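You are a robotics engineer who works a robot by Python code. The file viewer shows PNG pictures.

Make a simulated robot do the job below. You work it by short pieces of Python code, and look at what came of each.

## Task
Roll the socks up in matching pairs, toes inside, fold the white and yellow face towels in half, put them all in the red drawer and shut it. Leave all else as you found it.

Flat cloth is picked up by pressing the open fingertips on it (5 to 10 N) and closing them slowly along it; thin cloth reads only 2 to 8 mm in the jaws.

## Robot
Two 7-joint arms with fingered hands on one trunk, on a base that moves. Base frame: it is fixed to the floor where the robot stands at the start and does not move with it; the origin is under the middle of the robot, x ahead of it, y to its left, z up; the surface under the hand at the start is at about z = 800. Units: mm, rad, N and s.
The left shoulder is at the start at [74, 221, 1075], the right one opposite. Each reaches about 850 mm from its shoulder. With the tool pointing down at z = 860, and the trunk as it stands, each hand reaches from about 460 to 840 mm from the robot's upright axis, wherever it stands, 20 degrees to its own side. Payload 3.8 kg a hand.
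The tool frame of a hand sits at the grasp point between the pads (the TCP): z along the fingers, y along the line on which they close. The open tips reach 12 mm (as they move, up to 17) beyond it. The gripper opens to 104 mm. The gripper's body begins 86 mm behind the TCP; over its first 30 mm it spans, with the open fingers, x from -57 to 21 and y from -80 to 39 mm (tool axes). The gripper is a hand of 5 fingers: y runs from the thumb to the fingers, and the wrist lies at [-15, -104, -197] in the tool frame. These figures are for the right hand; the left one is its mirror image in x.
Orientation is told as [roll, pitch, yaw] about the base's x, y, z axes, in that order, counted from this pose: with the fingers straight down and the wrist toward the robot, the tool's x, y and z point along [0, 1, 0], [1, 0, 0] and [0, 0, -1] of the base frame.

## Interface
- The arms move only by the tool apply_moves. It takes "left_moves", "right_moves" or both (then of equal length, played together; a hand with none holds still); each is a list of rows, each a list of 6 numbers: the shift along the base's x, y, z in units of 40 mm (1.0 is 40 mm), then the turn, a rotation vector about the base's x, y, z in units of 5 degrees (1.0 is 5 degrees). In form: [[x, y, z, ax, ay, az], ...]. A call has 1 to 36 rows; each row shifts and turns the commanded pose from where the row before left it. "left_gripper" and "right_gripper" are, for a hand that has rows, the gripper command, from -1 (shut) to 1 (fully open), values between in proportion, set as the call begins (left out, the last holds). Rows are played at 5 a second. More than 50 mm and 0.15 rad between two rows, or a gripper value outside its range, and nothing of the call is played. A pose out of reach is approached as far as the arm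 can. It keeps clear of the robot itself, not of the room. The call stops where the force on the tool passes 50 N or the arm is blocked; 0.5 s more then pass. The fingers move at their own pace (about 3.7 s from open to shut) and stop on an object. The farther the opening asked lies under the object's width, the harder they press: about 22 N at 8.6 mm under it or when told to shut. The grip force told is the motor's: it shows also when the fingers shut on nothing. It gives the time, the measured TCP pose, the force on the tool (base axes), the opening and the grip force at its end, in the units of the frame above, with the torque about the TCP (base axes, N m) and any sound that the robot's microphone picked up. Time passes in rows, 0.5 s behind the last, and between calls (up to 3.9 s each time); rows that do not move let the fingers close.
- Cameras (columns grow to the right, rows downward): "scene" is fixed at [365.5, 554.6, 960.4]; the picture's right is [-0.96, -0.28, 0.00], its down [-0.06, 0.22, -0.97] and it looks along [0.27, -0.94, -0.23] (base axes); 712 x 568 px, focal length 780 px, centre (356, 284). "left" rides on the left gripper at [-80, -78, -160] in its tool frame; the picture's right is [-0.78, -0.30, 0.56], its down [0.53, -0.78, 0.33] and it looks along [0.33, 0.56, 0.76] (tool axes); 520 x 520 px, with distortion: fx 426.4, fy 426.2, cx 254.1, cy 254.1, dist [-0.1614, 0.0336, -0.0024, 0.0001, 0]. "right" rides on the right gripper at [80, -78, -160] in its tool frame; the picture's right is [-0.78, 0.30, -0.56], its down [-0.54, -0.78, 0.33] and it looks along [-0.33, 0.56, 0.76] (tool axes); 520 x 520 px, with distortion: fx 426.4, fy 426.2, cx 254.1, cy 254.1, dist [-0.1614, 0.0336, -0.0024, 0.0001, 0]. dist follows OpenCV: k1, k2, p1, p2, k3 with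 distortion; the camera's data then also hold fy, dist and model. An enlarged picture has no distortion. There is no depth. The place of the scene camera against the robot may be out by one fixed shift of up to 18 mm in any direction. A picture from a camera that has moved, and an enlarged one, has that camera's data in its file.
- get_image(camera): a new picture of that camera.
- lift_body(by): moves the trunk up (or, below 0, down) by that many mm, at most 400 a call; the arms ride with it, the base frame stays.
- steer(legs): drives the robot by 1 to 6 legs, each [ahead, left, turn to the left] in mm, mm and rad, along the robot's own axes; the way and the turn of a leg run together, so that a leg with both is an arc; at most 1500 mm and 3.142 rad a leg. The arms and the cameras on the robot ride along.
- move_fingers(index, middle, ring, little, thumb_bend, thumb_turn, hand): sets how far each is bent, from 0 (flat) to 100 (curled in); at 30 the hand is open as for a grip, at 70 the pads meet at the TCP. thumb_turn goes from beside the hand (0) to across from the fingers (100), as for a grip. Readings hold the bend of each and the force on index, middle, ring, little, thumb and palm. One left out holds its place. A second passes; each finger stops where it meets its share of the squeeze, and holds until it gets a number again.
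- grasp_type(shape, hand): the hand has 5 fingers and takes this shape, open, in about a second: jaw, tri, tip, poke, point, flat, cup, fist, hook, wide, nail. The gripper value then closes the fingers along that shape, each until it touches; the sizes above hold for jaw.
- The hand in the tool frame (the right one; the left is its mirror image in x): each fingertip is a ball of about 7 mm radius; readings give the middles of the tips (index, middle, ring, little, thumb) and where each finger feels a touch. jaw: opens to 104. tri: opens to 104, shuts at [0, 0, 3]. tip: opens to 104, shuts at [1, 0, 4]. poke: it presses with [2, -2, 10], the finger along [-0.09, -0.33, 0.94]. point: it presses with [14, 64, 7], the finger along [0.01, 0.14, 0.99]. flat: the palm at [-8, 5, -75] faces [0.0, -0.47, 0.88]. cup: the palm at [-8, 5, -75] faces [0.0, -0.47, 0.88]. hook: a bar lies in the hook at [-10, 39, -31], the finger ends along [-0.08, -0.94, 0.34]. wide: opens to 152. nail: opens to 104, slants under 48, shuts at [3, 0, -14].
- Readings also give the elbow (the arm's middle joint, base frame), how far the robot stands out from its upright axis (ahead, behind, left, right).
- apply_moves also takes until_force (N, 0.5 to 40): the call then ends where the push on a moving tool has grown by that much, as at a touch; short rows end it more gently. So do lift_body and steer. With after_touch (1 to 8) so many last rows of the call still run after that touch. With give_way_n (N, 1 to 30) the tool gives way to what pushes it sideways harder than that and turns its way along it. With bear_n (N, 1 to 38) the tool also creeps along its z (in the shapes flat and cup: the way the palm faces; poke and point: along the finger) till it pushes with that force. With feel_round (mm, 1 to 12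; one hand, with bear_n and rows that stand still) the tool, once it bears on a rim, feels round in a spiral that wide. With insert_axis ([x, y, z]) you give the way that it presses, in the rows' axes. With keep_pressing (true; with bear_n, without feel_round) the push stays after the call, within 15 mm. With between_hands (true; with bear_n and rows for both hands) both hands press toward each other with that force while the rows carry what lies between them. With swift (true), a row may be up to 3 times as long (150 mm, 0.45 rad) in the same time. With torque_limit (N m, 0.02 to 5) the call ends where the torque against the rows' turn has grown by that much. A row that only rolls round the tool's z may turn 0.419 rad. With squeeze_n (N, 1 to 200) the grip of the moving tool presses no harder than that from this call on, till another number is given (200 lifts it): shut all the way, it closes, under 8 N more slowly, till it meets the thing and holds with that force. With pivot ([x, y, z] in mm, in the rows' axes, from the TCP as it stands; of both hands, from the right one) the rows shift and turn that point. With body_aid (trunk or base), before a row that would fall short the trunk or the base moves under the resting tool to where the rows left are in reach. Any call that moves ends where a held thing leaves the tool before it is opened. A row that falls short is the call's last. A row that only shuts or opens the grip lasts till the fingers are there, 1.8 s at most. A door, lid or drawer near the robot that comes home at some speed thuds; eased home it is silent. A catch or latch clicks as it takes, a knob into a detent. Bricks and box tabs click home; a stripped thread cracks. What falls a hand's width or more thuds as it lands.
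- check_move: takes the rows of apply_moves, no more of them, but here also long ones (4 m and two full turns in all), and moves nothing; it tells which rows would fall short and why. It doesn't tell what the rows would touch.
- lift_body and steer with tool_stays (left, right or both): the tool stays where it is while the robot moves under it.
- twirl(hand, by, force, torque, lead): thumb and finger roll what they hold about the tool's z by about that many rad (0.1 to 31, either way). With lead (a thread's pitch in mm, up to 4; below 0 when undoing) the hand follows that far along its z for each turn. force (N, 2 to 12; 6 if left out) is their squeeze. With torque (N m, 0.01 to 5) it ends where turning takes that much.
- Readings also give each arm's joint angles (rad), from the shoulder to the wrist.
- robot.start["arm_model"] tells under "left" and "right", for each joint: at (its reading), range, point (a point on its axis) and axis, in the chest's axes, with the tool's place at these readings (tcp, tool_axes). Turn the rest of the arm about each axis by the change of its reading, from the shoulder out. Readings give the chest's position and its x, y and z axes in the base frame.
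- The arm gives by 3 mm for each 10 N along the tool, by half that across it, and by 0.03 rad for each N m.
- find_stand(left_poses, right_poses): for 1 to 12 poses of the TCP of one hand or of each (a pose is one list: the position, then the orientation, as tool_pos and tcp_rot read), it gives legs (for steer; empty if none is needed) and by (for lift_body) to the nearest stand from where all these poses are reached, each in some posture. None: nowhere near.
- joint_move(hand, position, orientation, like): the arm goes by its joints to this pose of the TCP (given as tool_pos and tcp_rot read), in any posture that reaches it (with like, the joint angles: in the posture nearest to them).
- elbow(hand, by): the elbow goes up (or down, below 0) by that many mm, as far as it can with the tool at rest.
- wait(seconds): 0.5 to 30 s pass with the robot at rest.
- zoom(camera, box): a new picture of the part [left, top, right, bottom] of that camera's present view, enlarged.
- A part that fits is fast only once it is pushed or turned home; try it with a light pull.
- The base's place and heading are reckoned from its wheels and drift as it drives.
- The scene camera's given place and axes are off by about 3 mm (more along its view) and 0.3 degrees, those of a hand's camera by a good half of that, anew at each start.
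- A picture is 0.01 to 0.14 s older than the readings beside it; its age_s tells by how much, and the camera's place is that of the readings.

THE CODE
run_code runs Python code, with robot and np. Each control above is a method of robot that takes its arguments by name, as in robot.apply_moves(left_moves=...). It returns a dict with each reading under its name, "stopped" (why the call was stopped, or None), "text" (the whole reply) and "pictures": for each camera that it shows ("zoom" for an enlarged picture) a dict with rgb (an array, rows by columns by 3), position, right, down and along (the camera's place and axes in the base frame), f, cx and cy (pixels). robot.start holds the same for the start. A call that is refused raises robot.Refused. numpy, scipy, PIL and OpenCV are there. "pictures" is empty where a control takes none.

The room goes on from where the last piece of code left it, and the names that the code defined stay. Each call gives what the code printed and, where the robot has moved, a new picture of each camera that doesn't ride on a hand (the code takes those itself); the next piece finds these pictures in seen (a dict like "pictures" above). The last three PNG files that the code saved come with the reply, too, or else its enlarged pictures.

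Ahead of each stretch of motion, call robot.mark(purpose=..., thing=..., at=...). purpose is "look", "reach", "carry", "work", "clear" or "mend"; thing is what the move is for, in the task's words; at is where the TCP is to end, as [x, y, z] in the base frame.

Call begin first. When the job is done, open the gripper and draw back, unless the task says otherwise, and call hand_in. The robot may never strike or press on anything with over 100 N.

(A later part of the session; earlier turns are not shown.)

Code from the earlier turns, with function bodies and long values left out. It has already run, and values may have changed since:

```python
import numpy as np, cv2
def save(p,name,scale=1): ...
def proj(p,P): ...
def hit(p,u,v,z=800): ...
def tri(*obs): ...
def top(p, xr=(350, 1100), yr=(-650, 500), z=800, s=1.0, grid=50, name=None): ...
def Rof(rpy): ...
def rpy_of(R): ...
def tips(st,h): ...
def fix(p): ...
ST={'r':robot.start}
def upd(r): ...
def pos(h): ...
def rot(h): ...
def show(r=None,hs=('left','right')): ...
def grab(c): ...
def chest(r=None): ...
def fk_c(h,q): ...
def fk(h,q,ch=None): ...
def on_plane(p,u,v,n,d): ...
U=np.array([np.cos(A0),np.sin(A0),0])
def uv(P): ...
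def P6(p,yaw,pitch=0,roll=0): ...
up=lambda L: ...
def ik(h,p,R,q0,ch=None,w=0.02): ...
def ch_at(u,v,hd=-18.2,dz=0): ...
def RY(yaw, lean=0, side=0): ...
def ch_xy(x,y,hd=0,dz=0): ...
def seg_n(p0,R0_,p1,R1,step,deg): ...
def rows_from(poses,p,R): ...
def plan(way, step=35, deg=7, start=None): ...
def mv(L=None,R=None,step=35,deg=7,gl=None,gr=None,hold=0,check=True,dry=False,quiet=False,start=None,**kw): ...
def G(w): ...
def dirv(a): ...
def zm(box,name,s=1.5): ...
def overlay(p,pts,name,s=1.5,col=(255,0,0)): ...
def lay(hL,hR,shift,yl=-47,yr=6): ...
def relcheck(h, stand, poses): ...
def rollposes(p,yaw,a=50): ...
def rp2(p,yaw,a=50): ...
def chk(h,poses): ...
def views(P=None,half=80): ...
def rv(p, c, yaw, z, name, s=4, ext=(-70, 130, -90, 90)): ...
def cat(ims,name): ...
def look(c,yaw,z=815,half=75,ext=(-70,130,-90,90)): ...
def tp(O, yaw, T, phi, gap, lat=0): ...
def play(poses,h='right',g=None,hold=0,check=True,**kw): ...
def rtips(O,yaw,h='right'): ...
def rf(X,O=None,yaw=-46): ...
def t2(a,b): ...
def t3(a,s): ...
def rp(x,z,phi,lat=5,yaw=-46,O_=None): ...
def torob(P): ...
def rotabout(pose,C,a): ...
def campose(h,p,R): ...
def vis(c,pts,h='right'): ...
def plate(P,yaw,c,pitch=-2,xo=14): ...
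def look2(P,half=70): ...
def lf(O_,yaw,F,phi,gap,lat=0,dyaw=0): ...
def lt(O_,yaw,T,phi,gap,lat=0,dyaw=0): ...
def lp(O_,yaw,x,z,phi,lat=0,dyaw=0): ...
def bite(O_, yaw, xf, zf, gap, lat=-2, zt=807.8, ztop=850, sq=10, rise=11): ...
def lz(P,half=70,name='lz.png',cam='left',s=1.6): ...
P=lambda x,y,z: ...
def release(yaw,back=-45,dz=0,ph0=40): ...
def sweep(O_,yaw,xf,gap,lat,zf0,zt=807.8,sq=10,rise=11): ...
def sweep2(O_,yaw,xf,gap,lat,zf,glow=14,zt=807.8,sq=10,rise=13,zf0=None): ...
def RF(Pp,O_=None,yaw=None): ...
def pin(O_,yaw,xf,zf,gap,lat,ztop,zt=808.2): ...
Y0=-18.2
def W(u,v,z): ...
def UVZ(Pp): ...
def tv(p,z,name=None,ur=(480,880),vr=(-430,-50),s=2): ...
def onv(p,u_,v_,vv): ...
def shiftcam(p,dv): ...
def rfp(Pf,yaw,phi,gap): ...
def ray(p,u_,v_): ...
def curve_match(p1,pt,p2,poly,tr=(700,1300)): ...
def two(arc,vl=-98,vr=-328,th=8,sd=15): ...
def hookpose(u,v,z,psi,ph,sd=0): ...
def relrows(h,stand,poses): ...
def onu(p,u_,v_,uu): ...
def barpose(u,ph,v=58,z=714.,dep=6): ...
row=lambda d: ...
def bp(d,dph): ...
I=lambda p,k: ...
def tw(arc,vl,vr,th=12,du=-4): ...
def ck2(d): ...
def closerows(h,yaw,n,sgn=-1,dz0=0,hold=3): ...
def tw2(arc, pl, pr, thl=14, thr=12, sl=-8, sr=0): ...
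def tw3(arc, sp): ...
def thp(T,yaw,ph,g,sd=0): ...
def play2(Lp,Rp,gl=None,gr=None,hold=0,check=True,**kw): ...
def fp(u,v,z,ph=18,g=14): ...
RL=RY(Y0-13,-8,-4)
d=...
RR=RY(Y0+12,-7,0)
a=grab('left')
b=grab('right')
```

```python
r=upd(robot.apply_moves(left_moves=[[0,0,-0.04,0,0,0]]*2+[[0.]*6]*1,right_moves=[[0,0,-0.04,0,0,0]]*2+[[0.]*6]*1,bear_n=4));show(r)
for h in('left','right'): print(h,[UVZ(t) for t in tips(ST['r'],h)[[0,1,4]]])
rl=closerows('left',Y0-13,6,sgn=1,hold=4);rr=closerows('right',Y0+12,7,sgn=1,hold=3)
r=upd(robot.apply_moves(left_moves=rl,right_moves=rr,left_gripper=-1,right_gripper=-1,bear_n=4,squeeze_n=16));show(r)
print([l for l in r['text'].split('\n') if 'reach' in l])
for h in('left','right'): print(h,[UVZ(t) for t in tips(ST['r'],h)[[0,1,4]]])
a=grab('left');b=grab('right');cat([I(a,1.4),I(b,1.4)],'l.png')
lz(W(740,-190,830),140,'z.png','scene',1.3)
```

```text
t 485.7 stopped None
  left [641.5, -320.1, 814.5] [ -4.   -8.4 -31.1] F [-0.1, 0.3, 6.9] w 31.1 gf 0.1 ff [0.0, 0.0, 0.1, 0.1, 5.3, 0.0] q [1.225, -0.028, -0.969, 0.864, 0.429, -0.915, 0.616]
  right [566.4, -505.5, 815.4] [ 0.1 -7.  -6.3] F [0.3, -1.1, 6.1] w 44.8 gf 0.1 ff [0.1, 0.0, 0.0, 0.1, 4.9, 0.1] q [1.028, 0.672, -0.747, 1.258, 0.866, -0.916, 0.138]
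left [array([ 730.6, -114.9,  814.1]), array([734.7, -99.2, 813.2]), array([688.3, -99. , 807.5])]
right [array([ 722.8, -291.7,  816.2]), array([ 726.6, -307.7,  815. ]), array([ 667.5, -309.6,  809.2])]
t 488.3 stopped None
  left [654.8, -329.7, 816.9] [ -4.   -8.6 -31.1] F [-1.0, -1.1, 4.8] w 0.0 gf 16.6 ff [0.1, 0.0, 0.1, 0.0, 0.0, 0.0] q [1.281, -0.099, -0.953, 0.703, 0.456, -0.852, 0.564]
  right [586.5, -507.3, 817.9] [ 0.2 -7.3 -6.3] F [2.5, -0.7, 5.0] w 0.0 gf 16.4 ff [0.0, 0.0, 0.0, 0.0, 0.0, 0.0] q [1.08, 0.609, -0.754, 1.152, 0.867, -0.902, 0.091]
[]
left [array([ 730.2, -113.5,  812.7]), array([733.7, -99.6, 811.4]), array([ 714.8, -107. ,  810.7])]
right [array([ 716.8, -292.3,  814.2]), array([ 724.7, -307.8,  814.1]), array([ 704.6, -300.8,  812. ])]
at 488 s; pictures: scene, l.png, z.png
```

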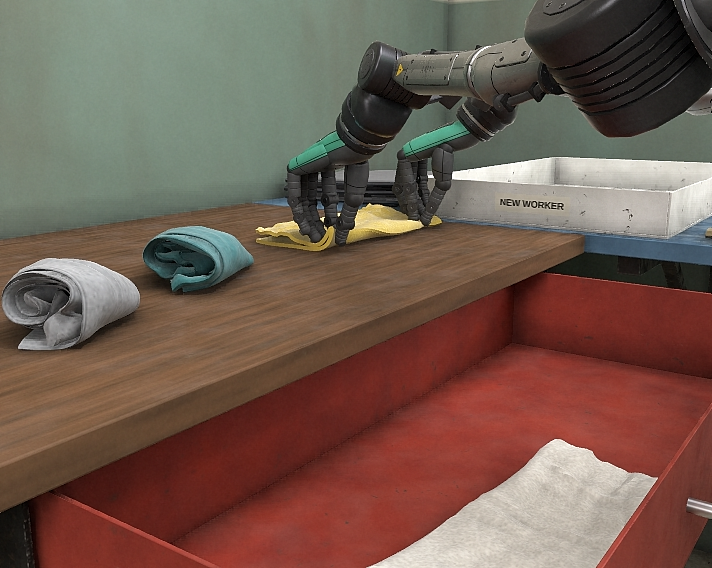

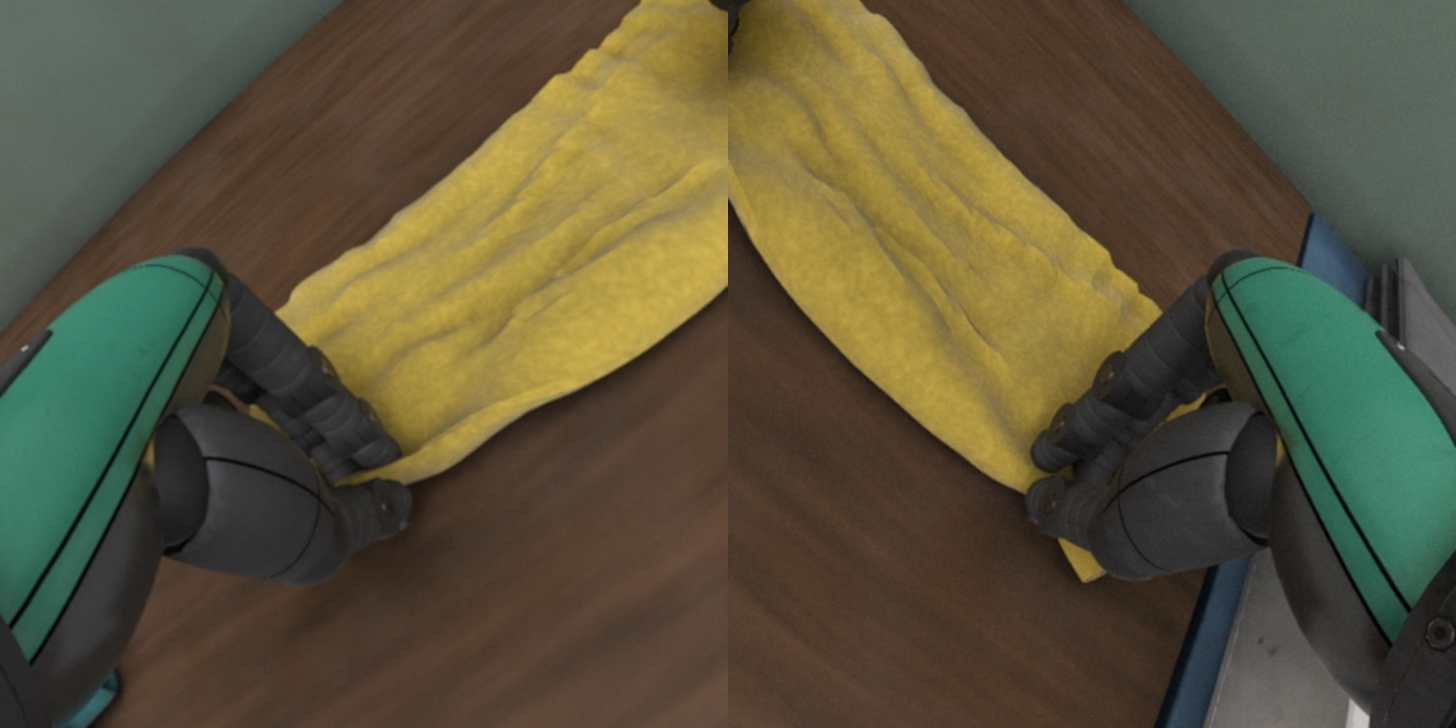

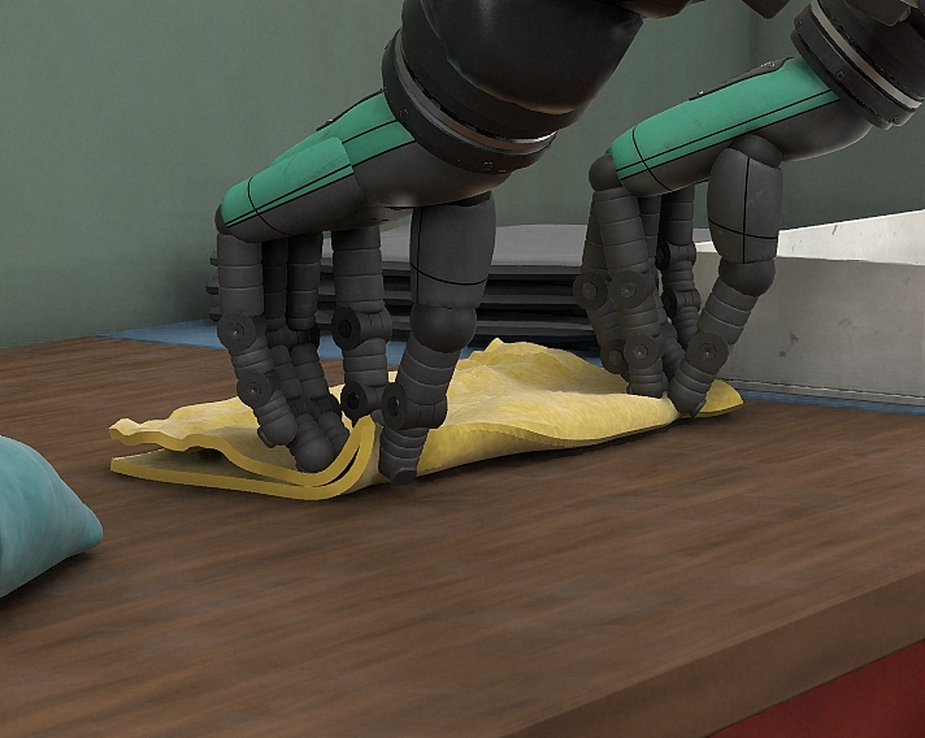

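```python
pR=pos('right')
q1=lz(pR,45,None,'right');q2=lz(pR,50,None,'scene');q3=lz(pR,50,None,'left')
cat([I(q1,1.3),I(q2,1.2)],'l.png')
```

```text
at 488 s; pictures: l.png
```

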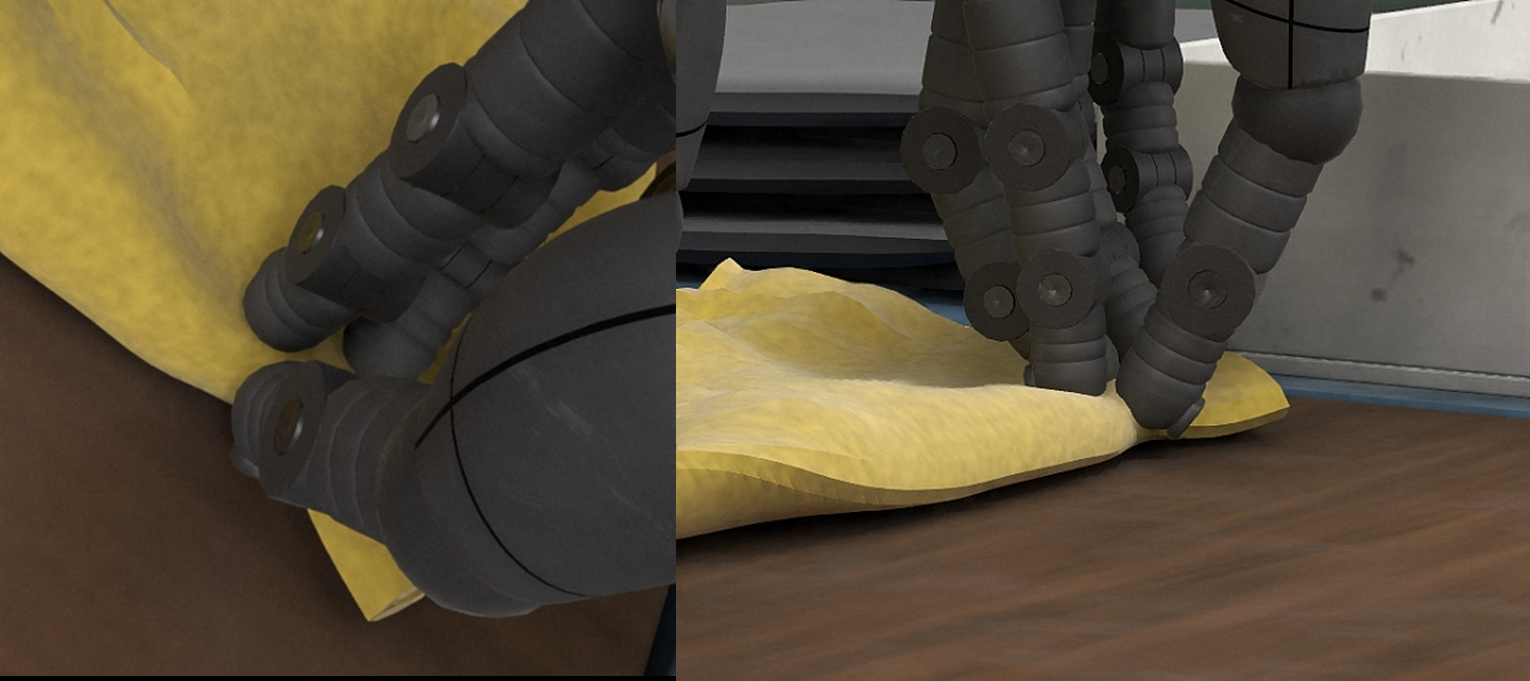

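```python
robot.mark(purpose="mend",thing="yellow face towel",at=[float(x) for x in W(697,-303,820)])
yw=Y0+12
F0=tips(ST['r'],'right')[[0,1]].mean(0);print(UVZ(F0))
Pf=lambda z,du=0: np.array([*(F0[:2]+du*U[:2]),z])
ps=[]
for k,(g,z,ph) in enumerate([(5.6,816,-6),(11,818,-6),(17,820,-6),(22,821,-6),(28,822,-7),(34,822,-8),(39,822,-9),(44,822,-10)]):
    p_,R_=rfp(Pf(z,2),yw,ph,g);p_=p_+R_@np.array([2.6,0,0]);ps.append((p_,R_))
play(ps,h='right',g=44,hold=1)
print([UVZ(t) for t in tips(ST['r'],'right')[[0,1,4]]])
pR=pos('right')
q1=lz(pR,55,None,'right');q2=lz(pR,55,None,'scene')
cat([I(q1,1.3),I(q2,1.2)],'l.png')
tv(grab('right'),814,'t.png',ur=(620,880),vr=(-380,-130),s=2.5)
```

```text
[ 720.8 -300.1  814.2]
t 490.4 stopped None
  right [562.7, -505.1, 817.6] [ -0.3 -10.   -6.3] F [1.0, -0.7, 1.3] w 44.3 gf 0.2 ff [0.0, 0.0, 0.0, 0.1, 1.6, 0.0] q [0.977, 0.709, -0.728, 1.333, 0.829, -0.871, 0.175]
[array([ 719.7, -292.4,  819.3]), array([ 724.3, -308.4,  818.7]), array([ 664.6, -310.2,  809.5])]
at 490 s; pictures: scene, l.png, t.png
```

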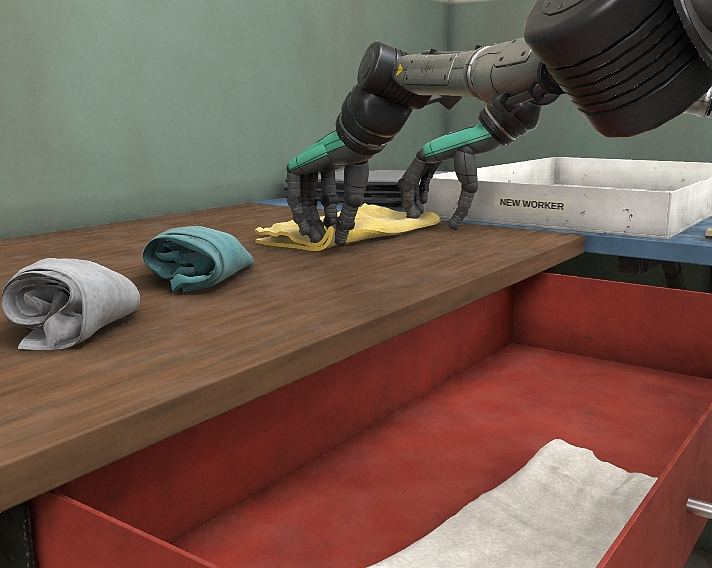

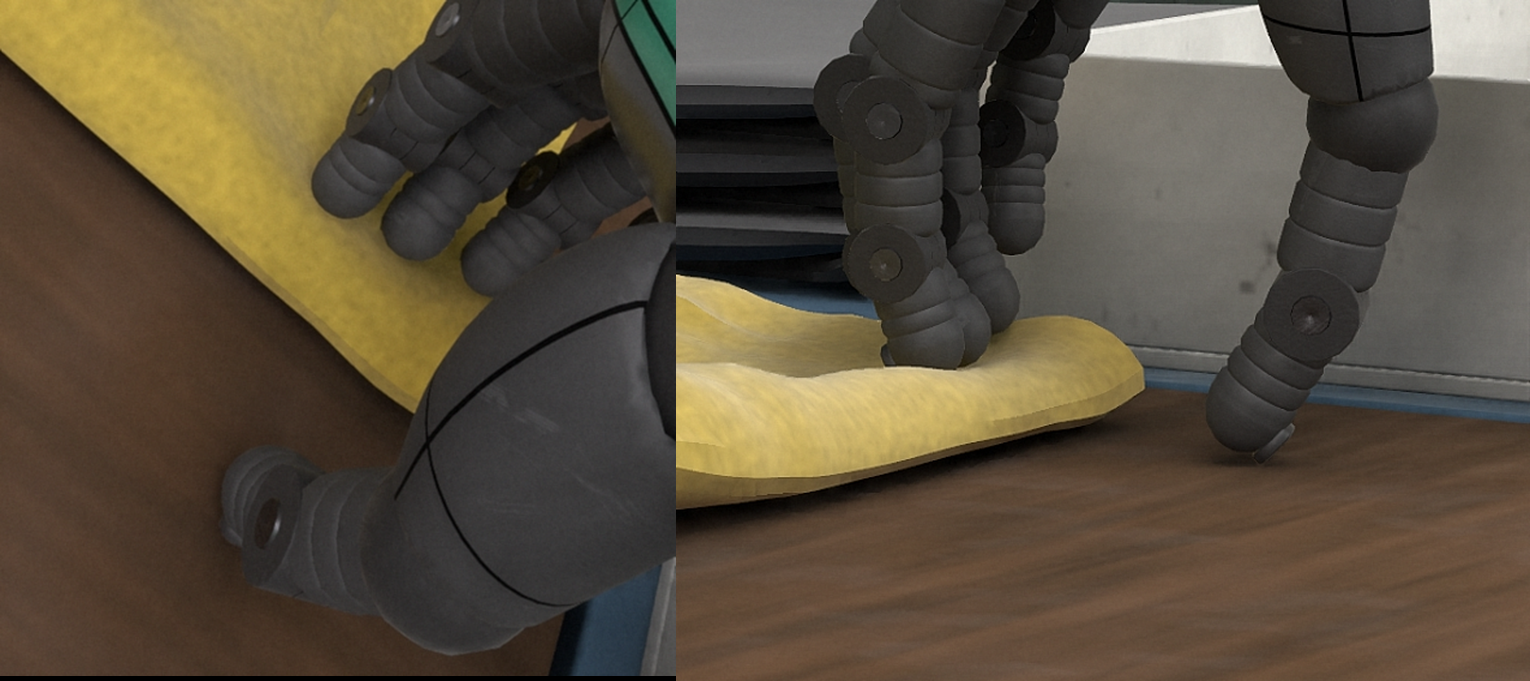

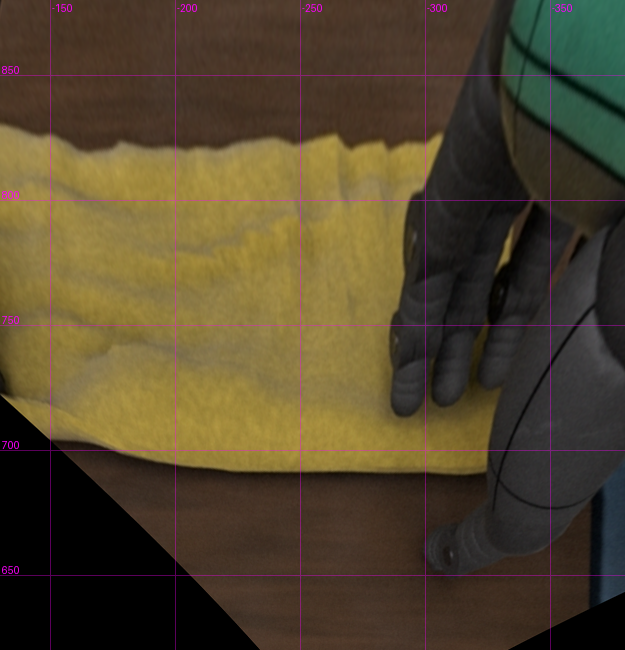

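```python
pl=UVZ(pos('left'));print(pl)
mv(L=[(W(pl[0]-2,pl[1]-1,830),RL),(W(pl[0]-10,pl[1]-7,860),RL)],step=11,hold=1)
pR=pos('right')
q1=lz(pR,55,None,'right');q2=lz(pR,55,None,'scene')
cat([I(q1,1.3),I(q2,1.2)],'l.png')
tv(grab('right'),814,'t.png',ur=(620,880),vr=(-380,-130),s=2.5)
lz(W(740,-190,830),140,'z.png','scene',1.3)
```

```text
[ 725.3 -108.6  816.9]
t 492.2 stopped None
  left [644.0, -331.8, 856.9] [ -3.7  -7.6 -31.1] F [-0.5, -0.1, -0.6] w 0.0 gf 16.2 ff [0.0, 0.0, 0.1, 0.0, 0.0, 0.0] q [1.381, -0.024, -1.119, 0.836, 0.602, -0.956, 0.665]
at 492 s; pictures: scene, l.png, t.png, z.png
```

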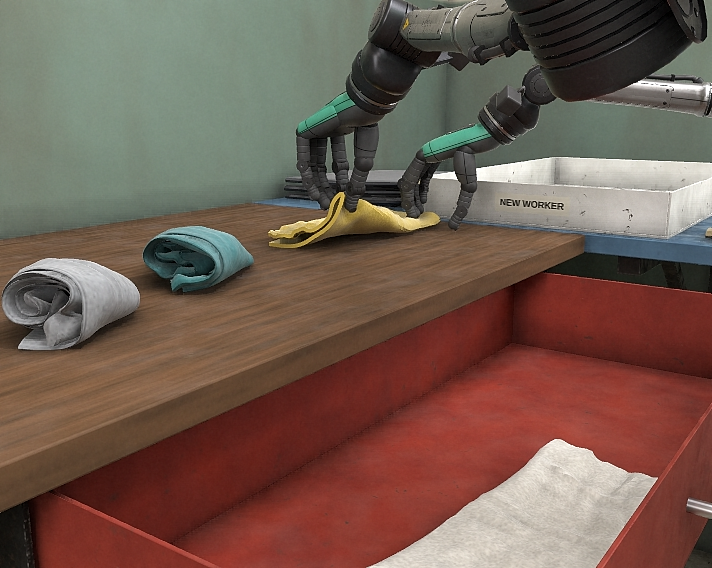

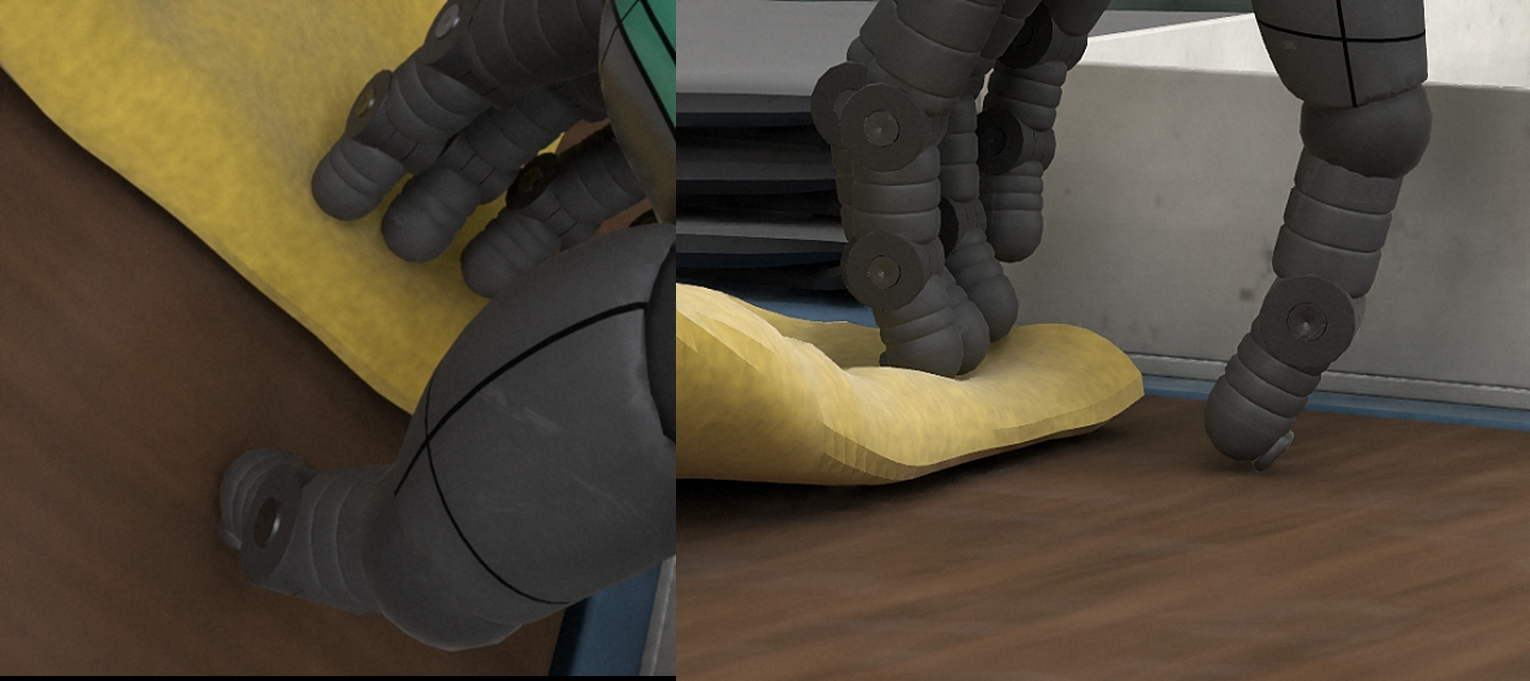

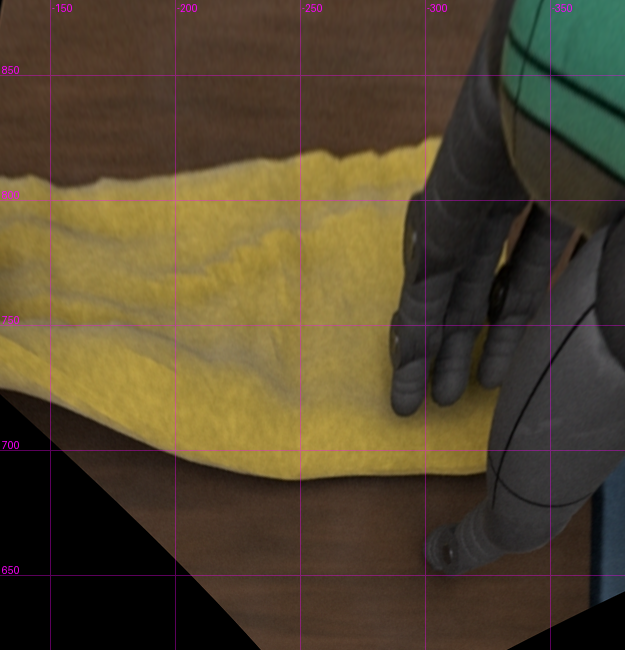

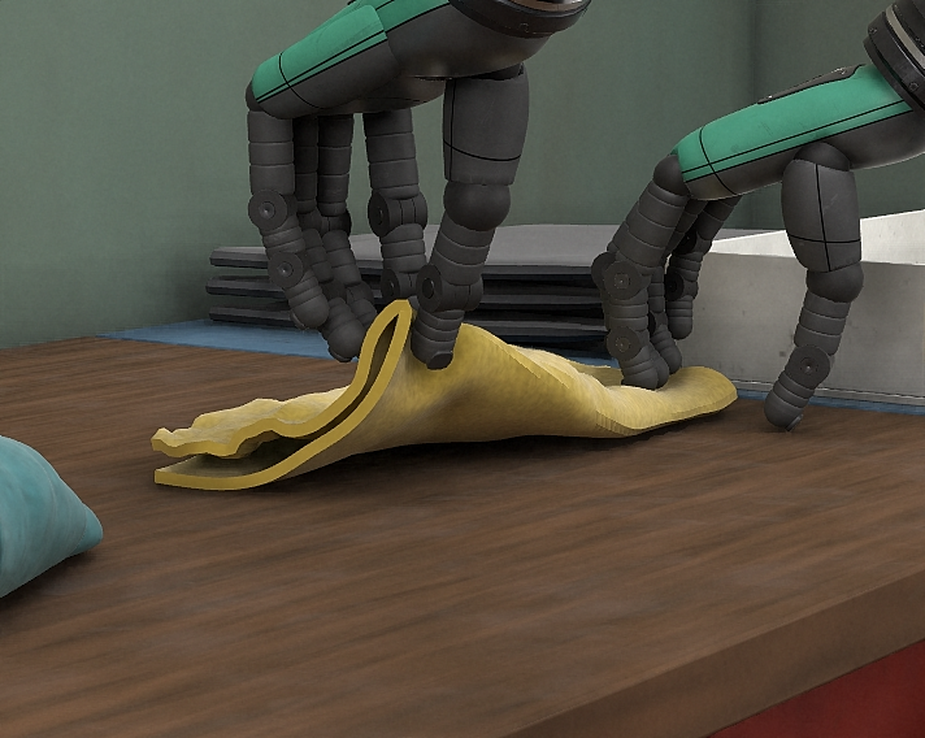

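```python
F0=tips(ST['r'],'right')[[0,1]].mean(0);print(UVZ(F0))
ps=[]
for g,zf,zt in [(38.7,818,808.7),(33.1,817,808.7),(27.5,816,808.6),(21.9,815.5,808.6),(16.3,815.5,808.6),(10.7,815.5,809),(5.1,815.5,810.5),(0,815.5,812.5)]:
    ph=-np.degrees(np.arcsin((zf-zt+0.8)/(g+15)))
    p_,R_=rfp(np.array([*F0[:2],zf]),yw,ph,g);p_=p_+R_@np.array([2.6,0,0]);ps.append((p_,R_))
play(ps,h='right',g=0,hold=2,squeeze_n=16)
print([UVZ(t) for t in tips(ST['r'],'right')[[0,1,4]]])
pR=pos('right')
q1=lz(pR,50,None,'right');q2=lz(pR,50,None,'scene')
cat([I(q1,1.3),I(q2,1.2)],'l.png')
```

```text
[ 722.4 -300.3  819.2]
t 494.8 stopped None
  right [584.4, -506.7, 818.0] [  0.1 -14.9  -5.9] F [-0.4, -0.7, 3.1] w 0.0 gf 16.3 ff [0.1, 0.1, 0.0, 0.0, 0.0, 0.0] q [0.976, 0.67, -0.716, 1.276, 0.822, -0.763, 0.14]
[array([ 713.4, -292.7,  814.9]), array([ 723.5, -309.9,  815.1]), array([ 707.6, -300.3,  812.2])]
at 495 s; pictures: scene, l.png
```

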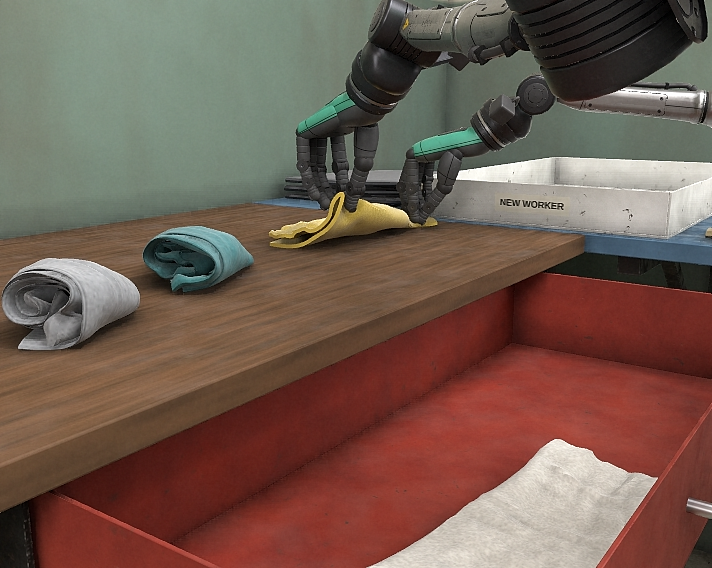

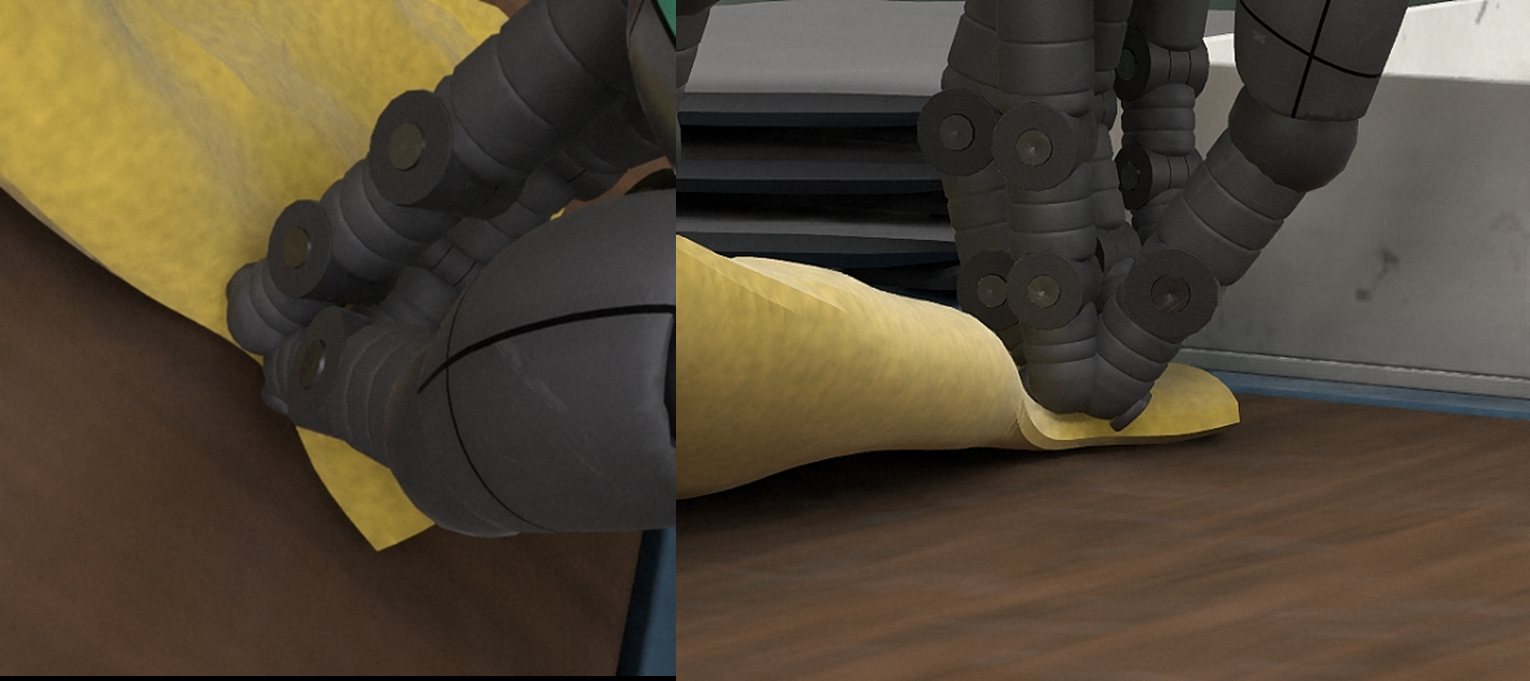

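```python
p0=pos('right');R0_=rot('right')
ps=[(p0+[0,0,7],RY(yw,-13)),(p0+[0,0,16],RY(yw,-11)),(p0+[0,0,25]-2*U,RY(yw,-9)),(p0+[0,0,32]-4*U,RY(yw,-8)),(p0+[0,0,36]-6*U,RY(yw,-8)),(p0+[0,0,38]-8*U,RY(yw,-8))]
play(ps,h='right',g=36,hold=1)
print([UVZ(t) for t in tips(ST['r'],'right')[[0,1,4]]])
pR=W(710,-290,820)
q1=lz(pR,65,None,'right');q2=lz(pR,65,None,'scene')
cat([I(q1,1.3),I(q2,1.2)],'l.png')
cat([tv(grab('left'),814,None,ur=(620,880),vr=(-380,-30),s=2),tv(grab('right'),814,None,ur=(620,880),vr=(-380,-30),s=2)],'t.png')
lz(W(740,-190,830),140,'z.png','scene',1.3)
```

```text
t 496.9 stopped None
  right [577.4, -505.3, 853.5] [-0.1 -7.8 -6.4] F [0.5, -0.7, -0.7] w 36.2 gf 0.1 ff [0.0, 0.1, 0.0, 0.0, 0.1, 0.0] q [1.084, 0.663, -0.724, 1.276, 0.857, -0.984, 0.143]
[array([ 729.8, -289.4,  853.1]), array([ 733.4, -305.1,  852.9]), array([ 681.3, -305.1,  847.4])]
at 497 s; pictures: scene, l.png, t.png, z.png
```

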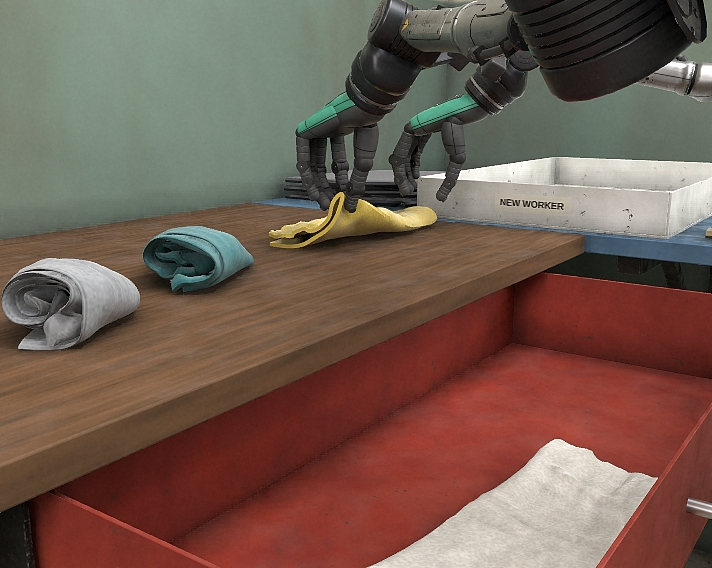

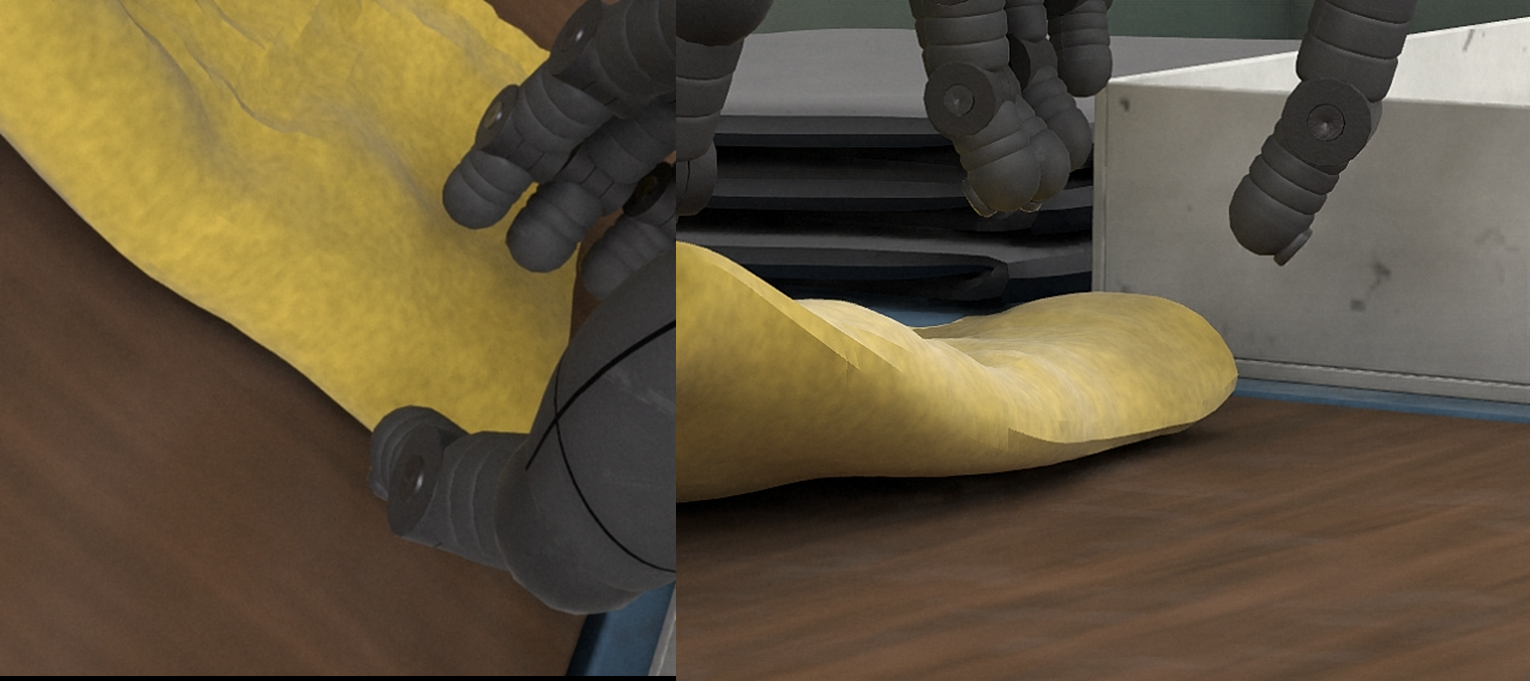

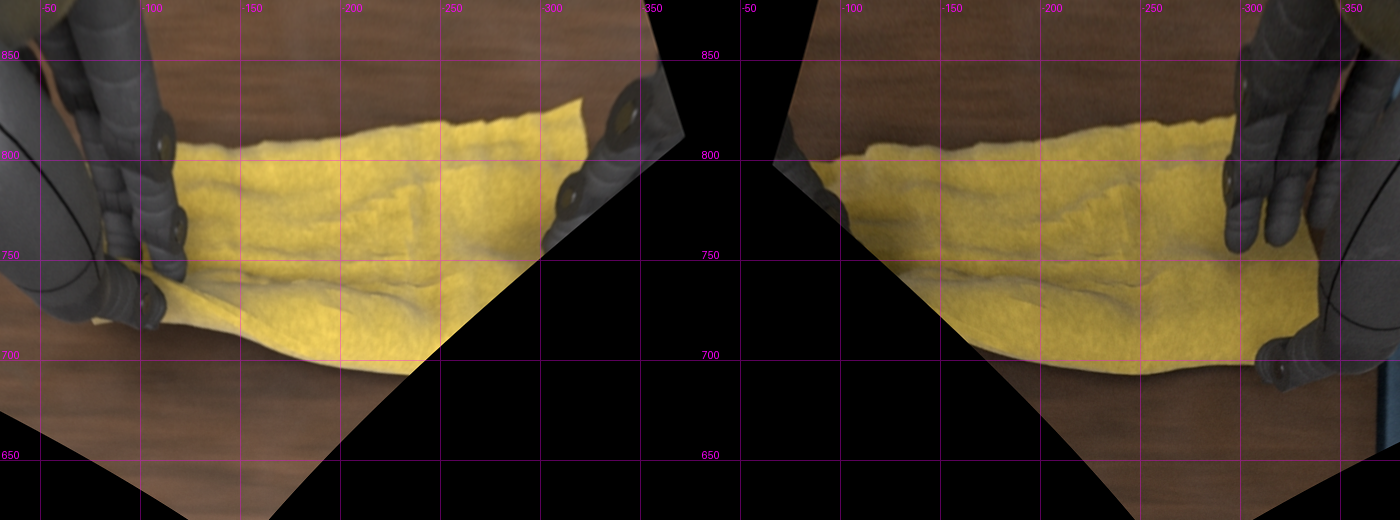

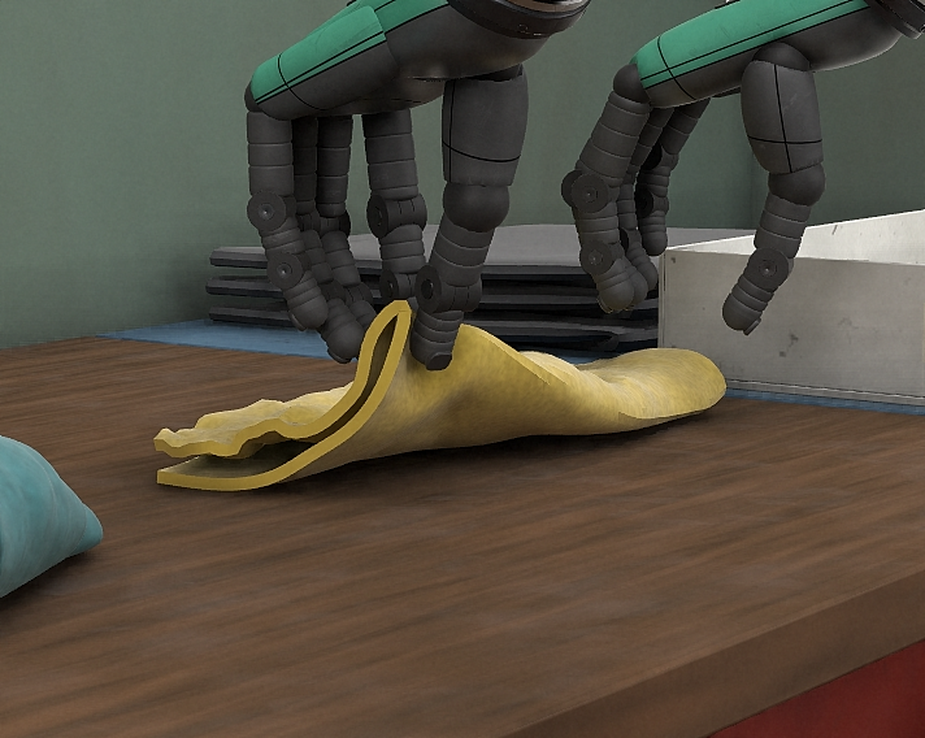

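```python
def rp(u,v,z,ph,g):
    p_,R_=rfp(W(u,v,z),yw,ph,g);return (p_+R_@np.array([2.6,0,0]),R_)
ps=[rp(738,-297,852,-7,41.6),rp(745,-297,849,-6,47),rp(749,-297,844,-5,52),rp(750,-297,836,-4,56),rp(750,-297,827,-3.3,56),rp(750,-297,819,-3.3,56)]
play(ps,h='right',g=56)
r=upd(robot.apply_moves(right_moves=[[0,0,-0.05,0,0,0]]*2+[[0.]*6]*3,bear_n=6));show(r,['right'])
print([UVZ(t) for t in tips(ST['r'],'right')[[0,1,4]]])
pR=W(715,-295,820)
q1=lz(pR,65,None,'right');q2=lz(pR,65,None,'scene')
cat([I(q1,1.3),I(q2,1.2)],'l.png')
```

```text
t 498.7 stopped None
  right [584.4, -510.4, 820.6] [ 0.  -3.4 -6. ] F [0.8, -0.7, -0.4] w 54.8 gf 0.1 ff [0.0, 0.0, 0.0, 0.1, 0.0, 0.1] q [1.124, 0.581, -0.749, 1.1, 0.883, -0.986, 0.051]
t 499.8 stopped None
  right [585.5, -510.7, 814.2] [-0.1 -4.  -6. ] F [-0.7, -1.0, 5.7] w 54.8 gf 0.0 ff [0.0, 0.0, 0.0, 0.0, 0.5, 0.0] q [1.115, 0.574, -0.749, 1.086, 0.878, -0.96, 0.045]
[array([ 747.9, -289. ,  812.4]), array([ 751. , -306.1,  812.2]), array([ 681.2, -309.7,  808.8])]
at 500 s; pictures: scene, l.png
```

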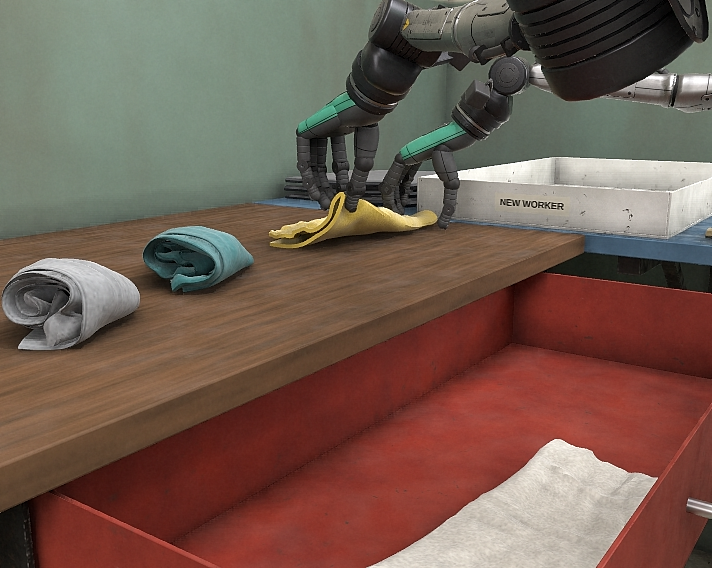

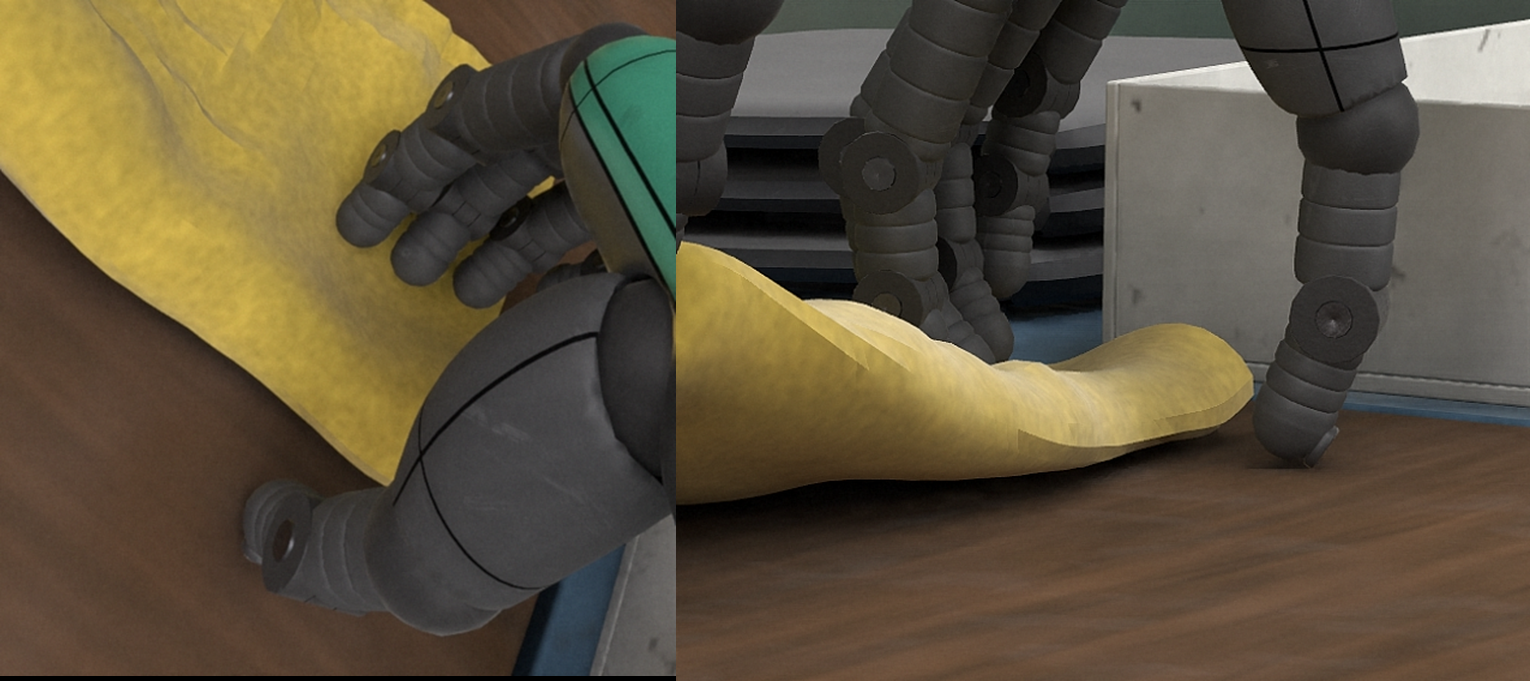

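```python
def relsweep(seq,g0,ph0):
    base=rp(750,-297,812,ph0,g0);ps=[rp(750,-297,812,ph,g) for g,ph in seq]
    return rows_from(ps,base[0],base[1])
rows=relsweep([(50.4,-3.5),(44.8,-3.8),(39.2,-4.2),(33.6,-4.7),(28,-5.3)],56,-3.3)
r=upd(robot.apply_moves(right_moves=rows+[[0.]*6],right_gripper=G(28),bear_n=6));show(r,['right'])
print([UVZ(t) for t in tips(ST['r'],'right')[[0,1,4]]])
q1=lz(pR,65,None,'right');q2=lz(pR,65,None,'scene')
cat([I(q1,1.3),I(q2,1.2)],'l.png')
```

```text
t 501.6 stopped None
  right [599.4, -511.3, 813.8] [ 0.2 -5.8 -6. ] F [0.5, -1.1, 6.1] w 19.2 gf 1.9 ff [0.1, 0.0, 0.0, 0.1, 0.1, 0.0] q [1.131, 0.541, -0.744, 1.025, 0.878, -0.913, 0.016]
[array([ 741. , -289.2,  811.7]), array([ 747.1, -306.1,  813. ]), array([ 715.8, -301.9,  809.9])]
at 502 s; pictures: scene, l.png
```

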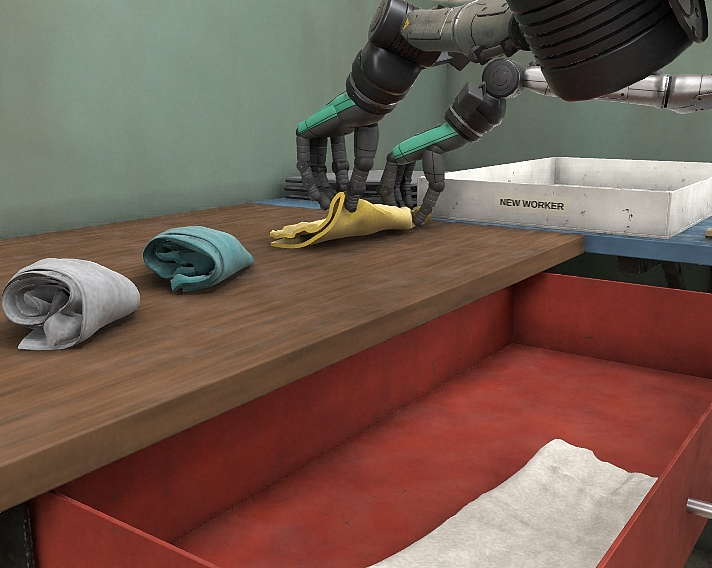

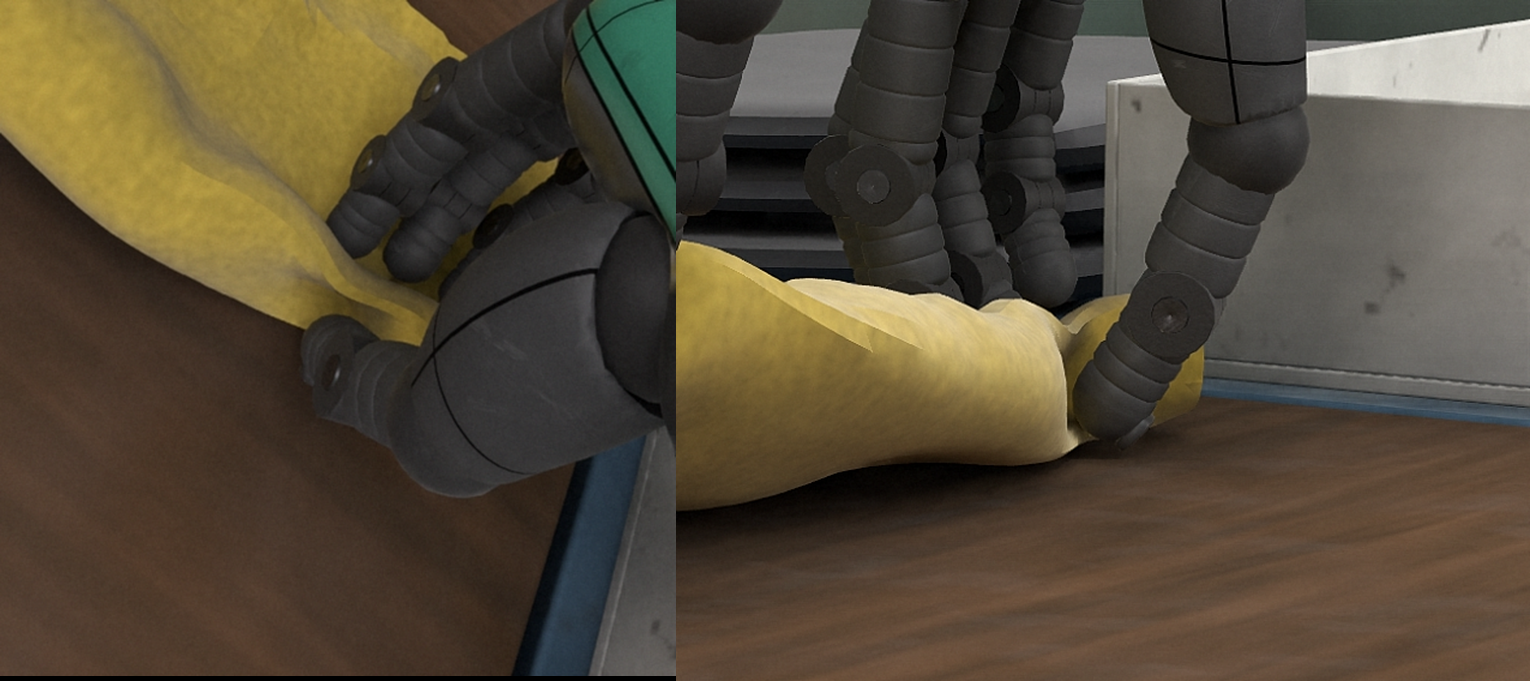

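```python
rows=relsweep([(13.6,-6),(8,-6.5),(3,-6.5)],19.2,-5.3)
r=upd(robot.apply_moves(right_moves=rows+[[0.]*6]*3,right_gripper=-1,bear_n=6,squeeze_n=16));show(r,['right'])
print([UVZ(t) for t in tips(ST['r'],'right')[[0,1,4]]])
q1=lz(pR,65,None,'right');q2=lz(pR,65,None,'scene')
cat([I(q1,1.3),I(q2,1.2)],'l.png')
print(UVZ(pos('left')),UVZ(pos('right')))
```

```text
t 503.5 stopped None
  right [607.3, -512.1, 814.5] [ 0.2 -6.8 -5.8] F [-0.7, -0.8, 6.7] w 9.7 gf 16.2 ff [0.0, 0.0, 0.0, 0.0, 0.1, 0.0] q [1.143, 0.52, -0.74, 0.986, 0.881, -0.887, -0.005]
[array([ 745. , -290.1,  813.5]), array([ 750. , -305.3,  813.1]), array([ 730.3, -298.4,  813.1])]
[ 714.7 -114.3  857.1] [ 736.9 -296.8  814.5]
at 503 s; pictures: scene, l.png
```

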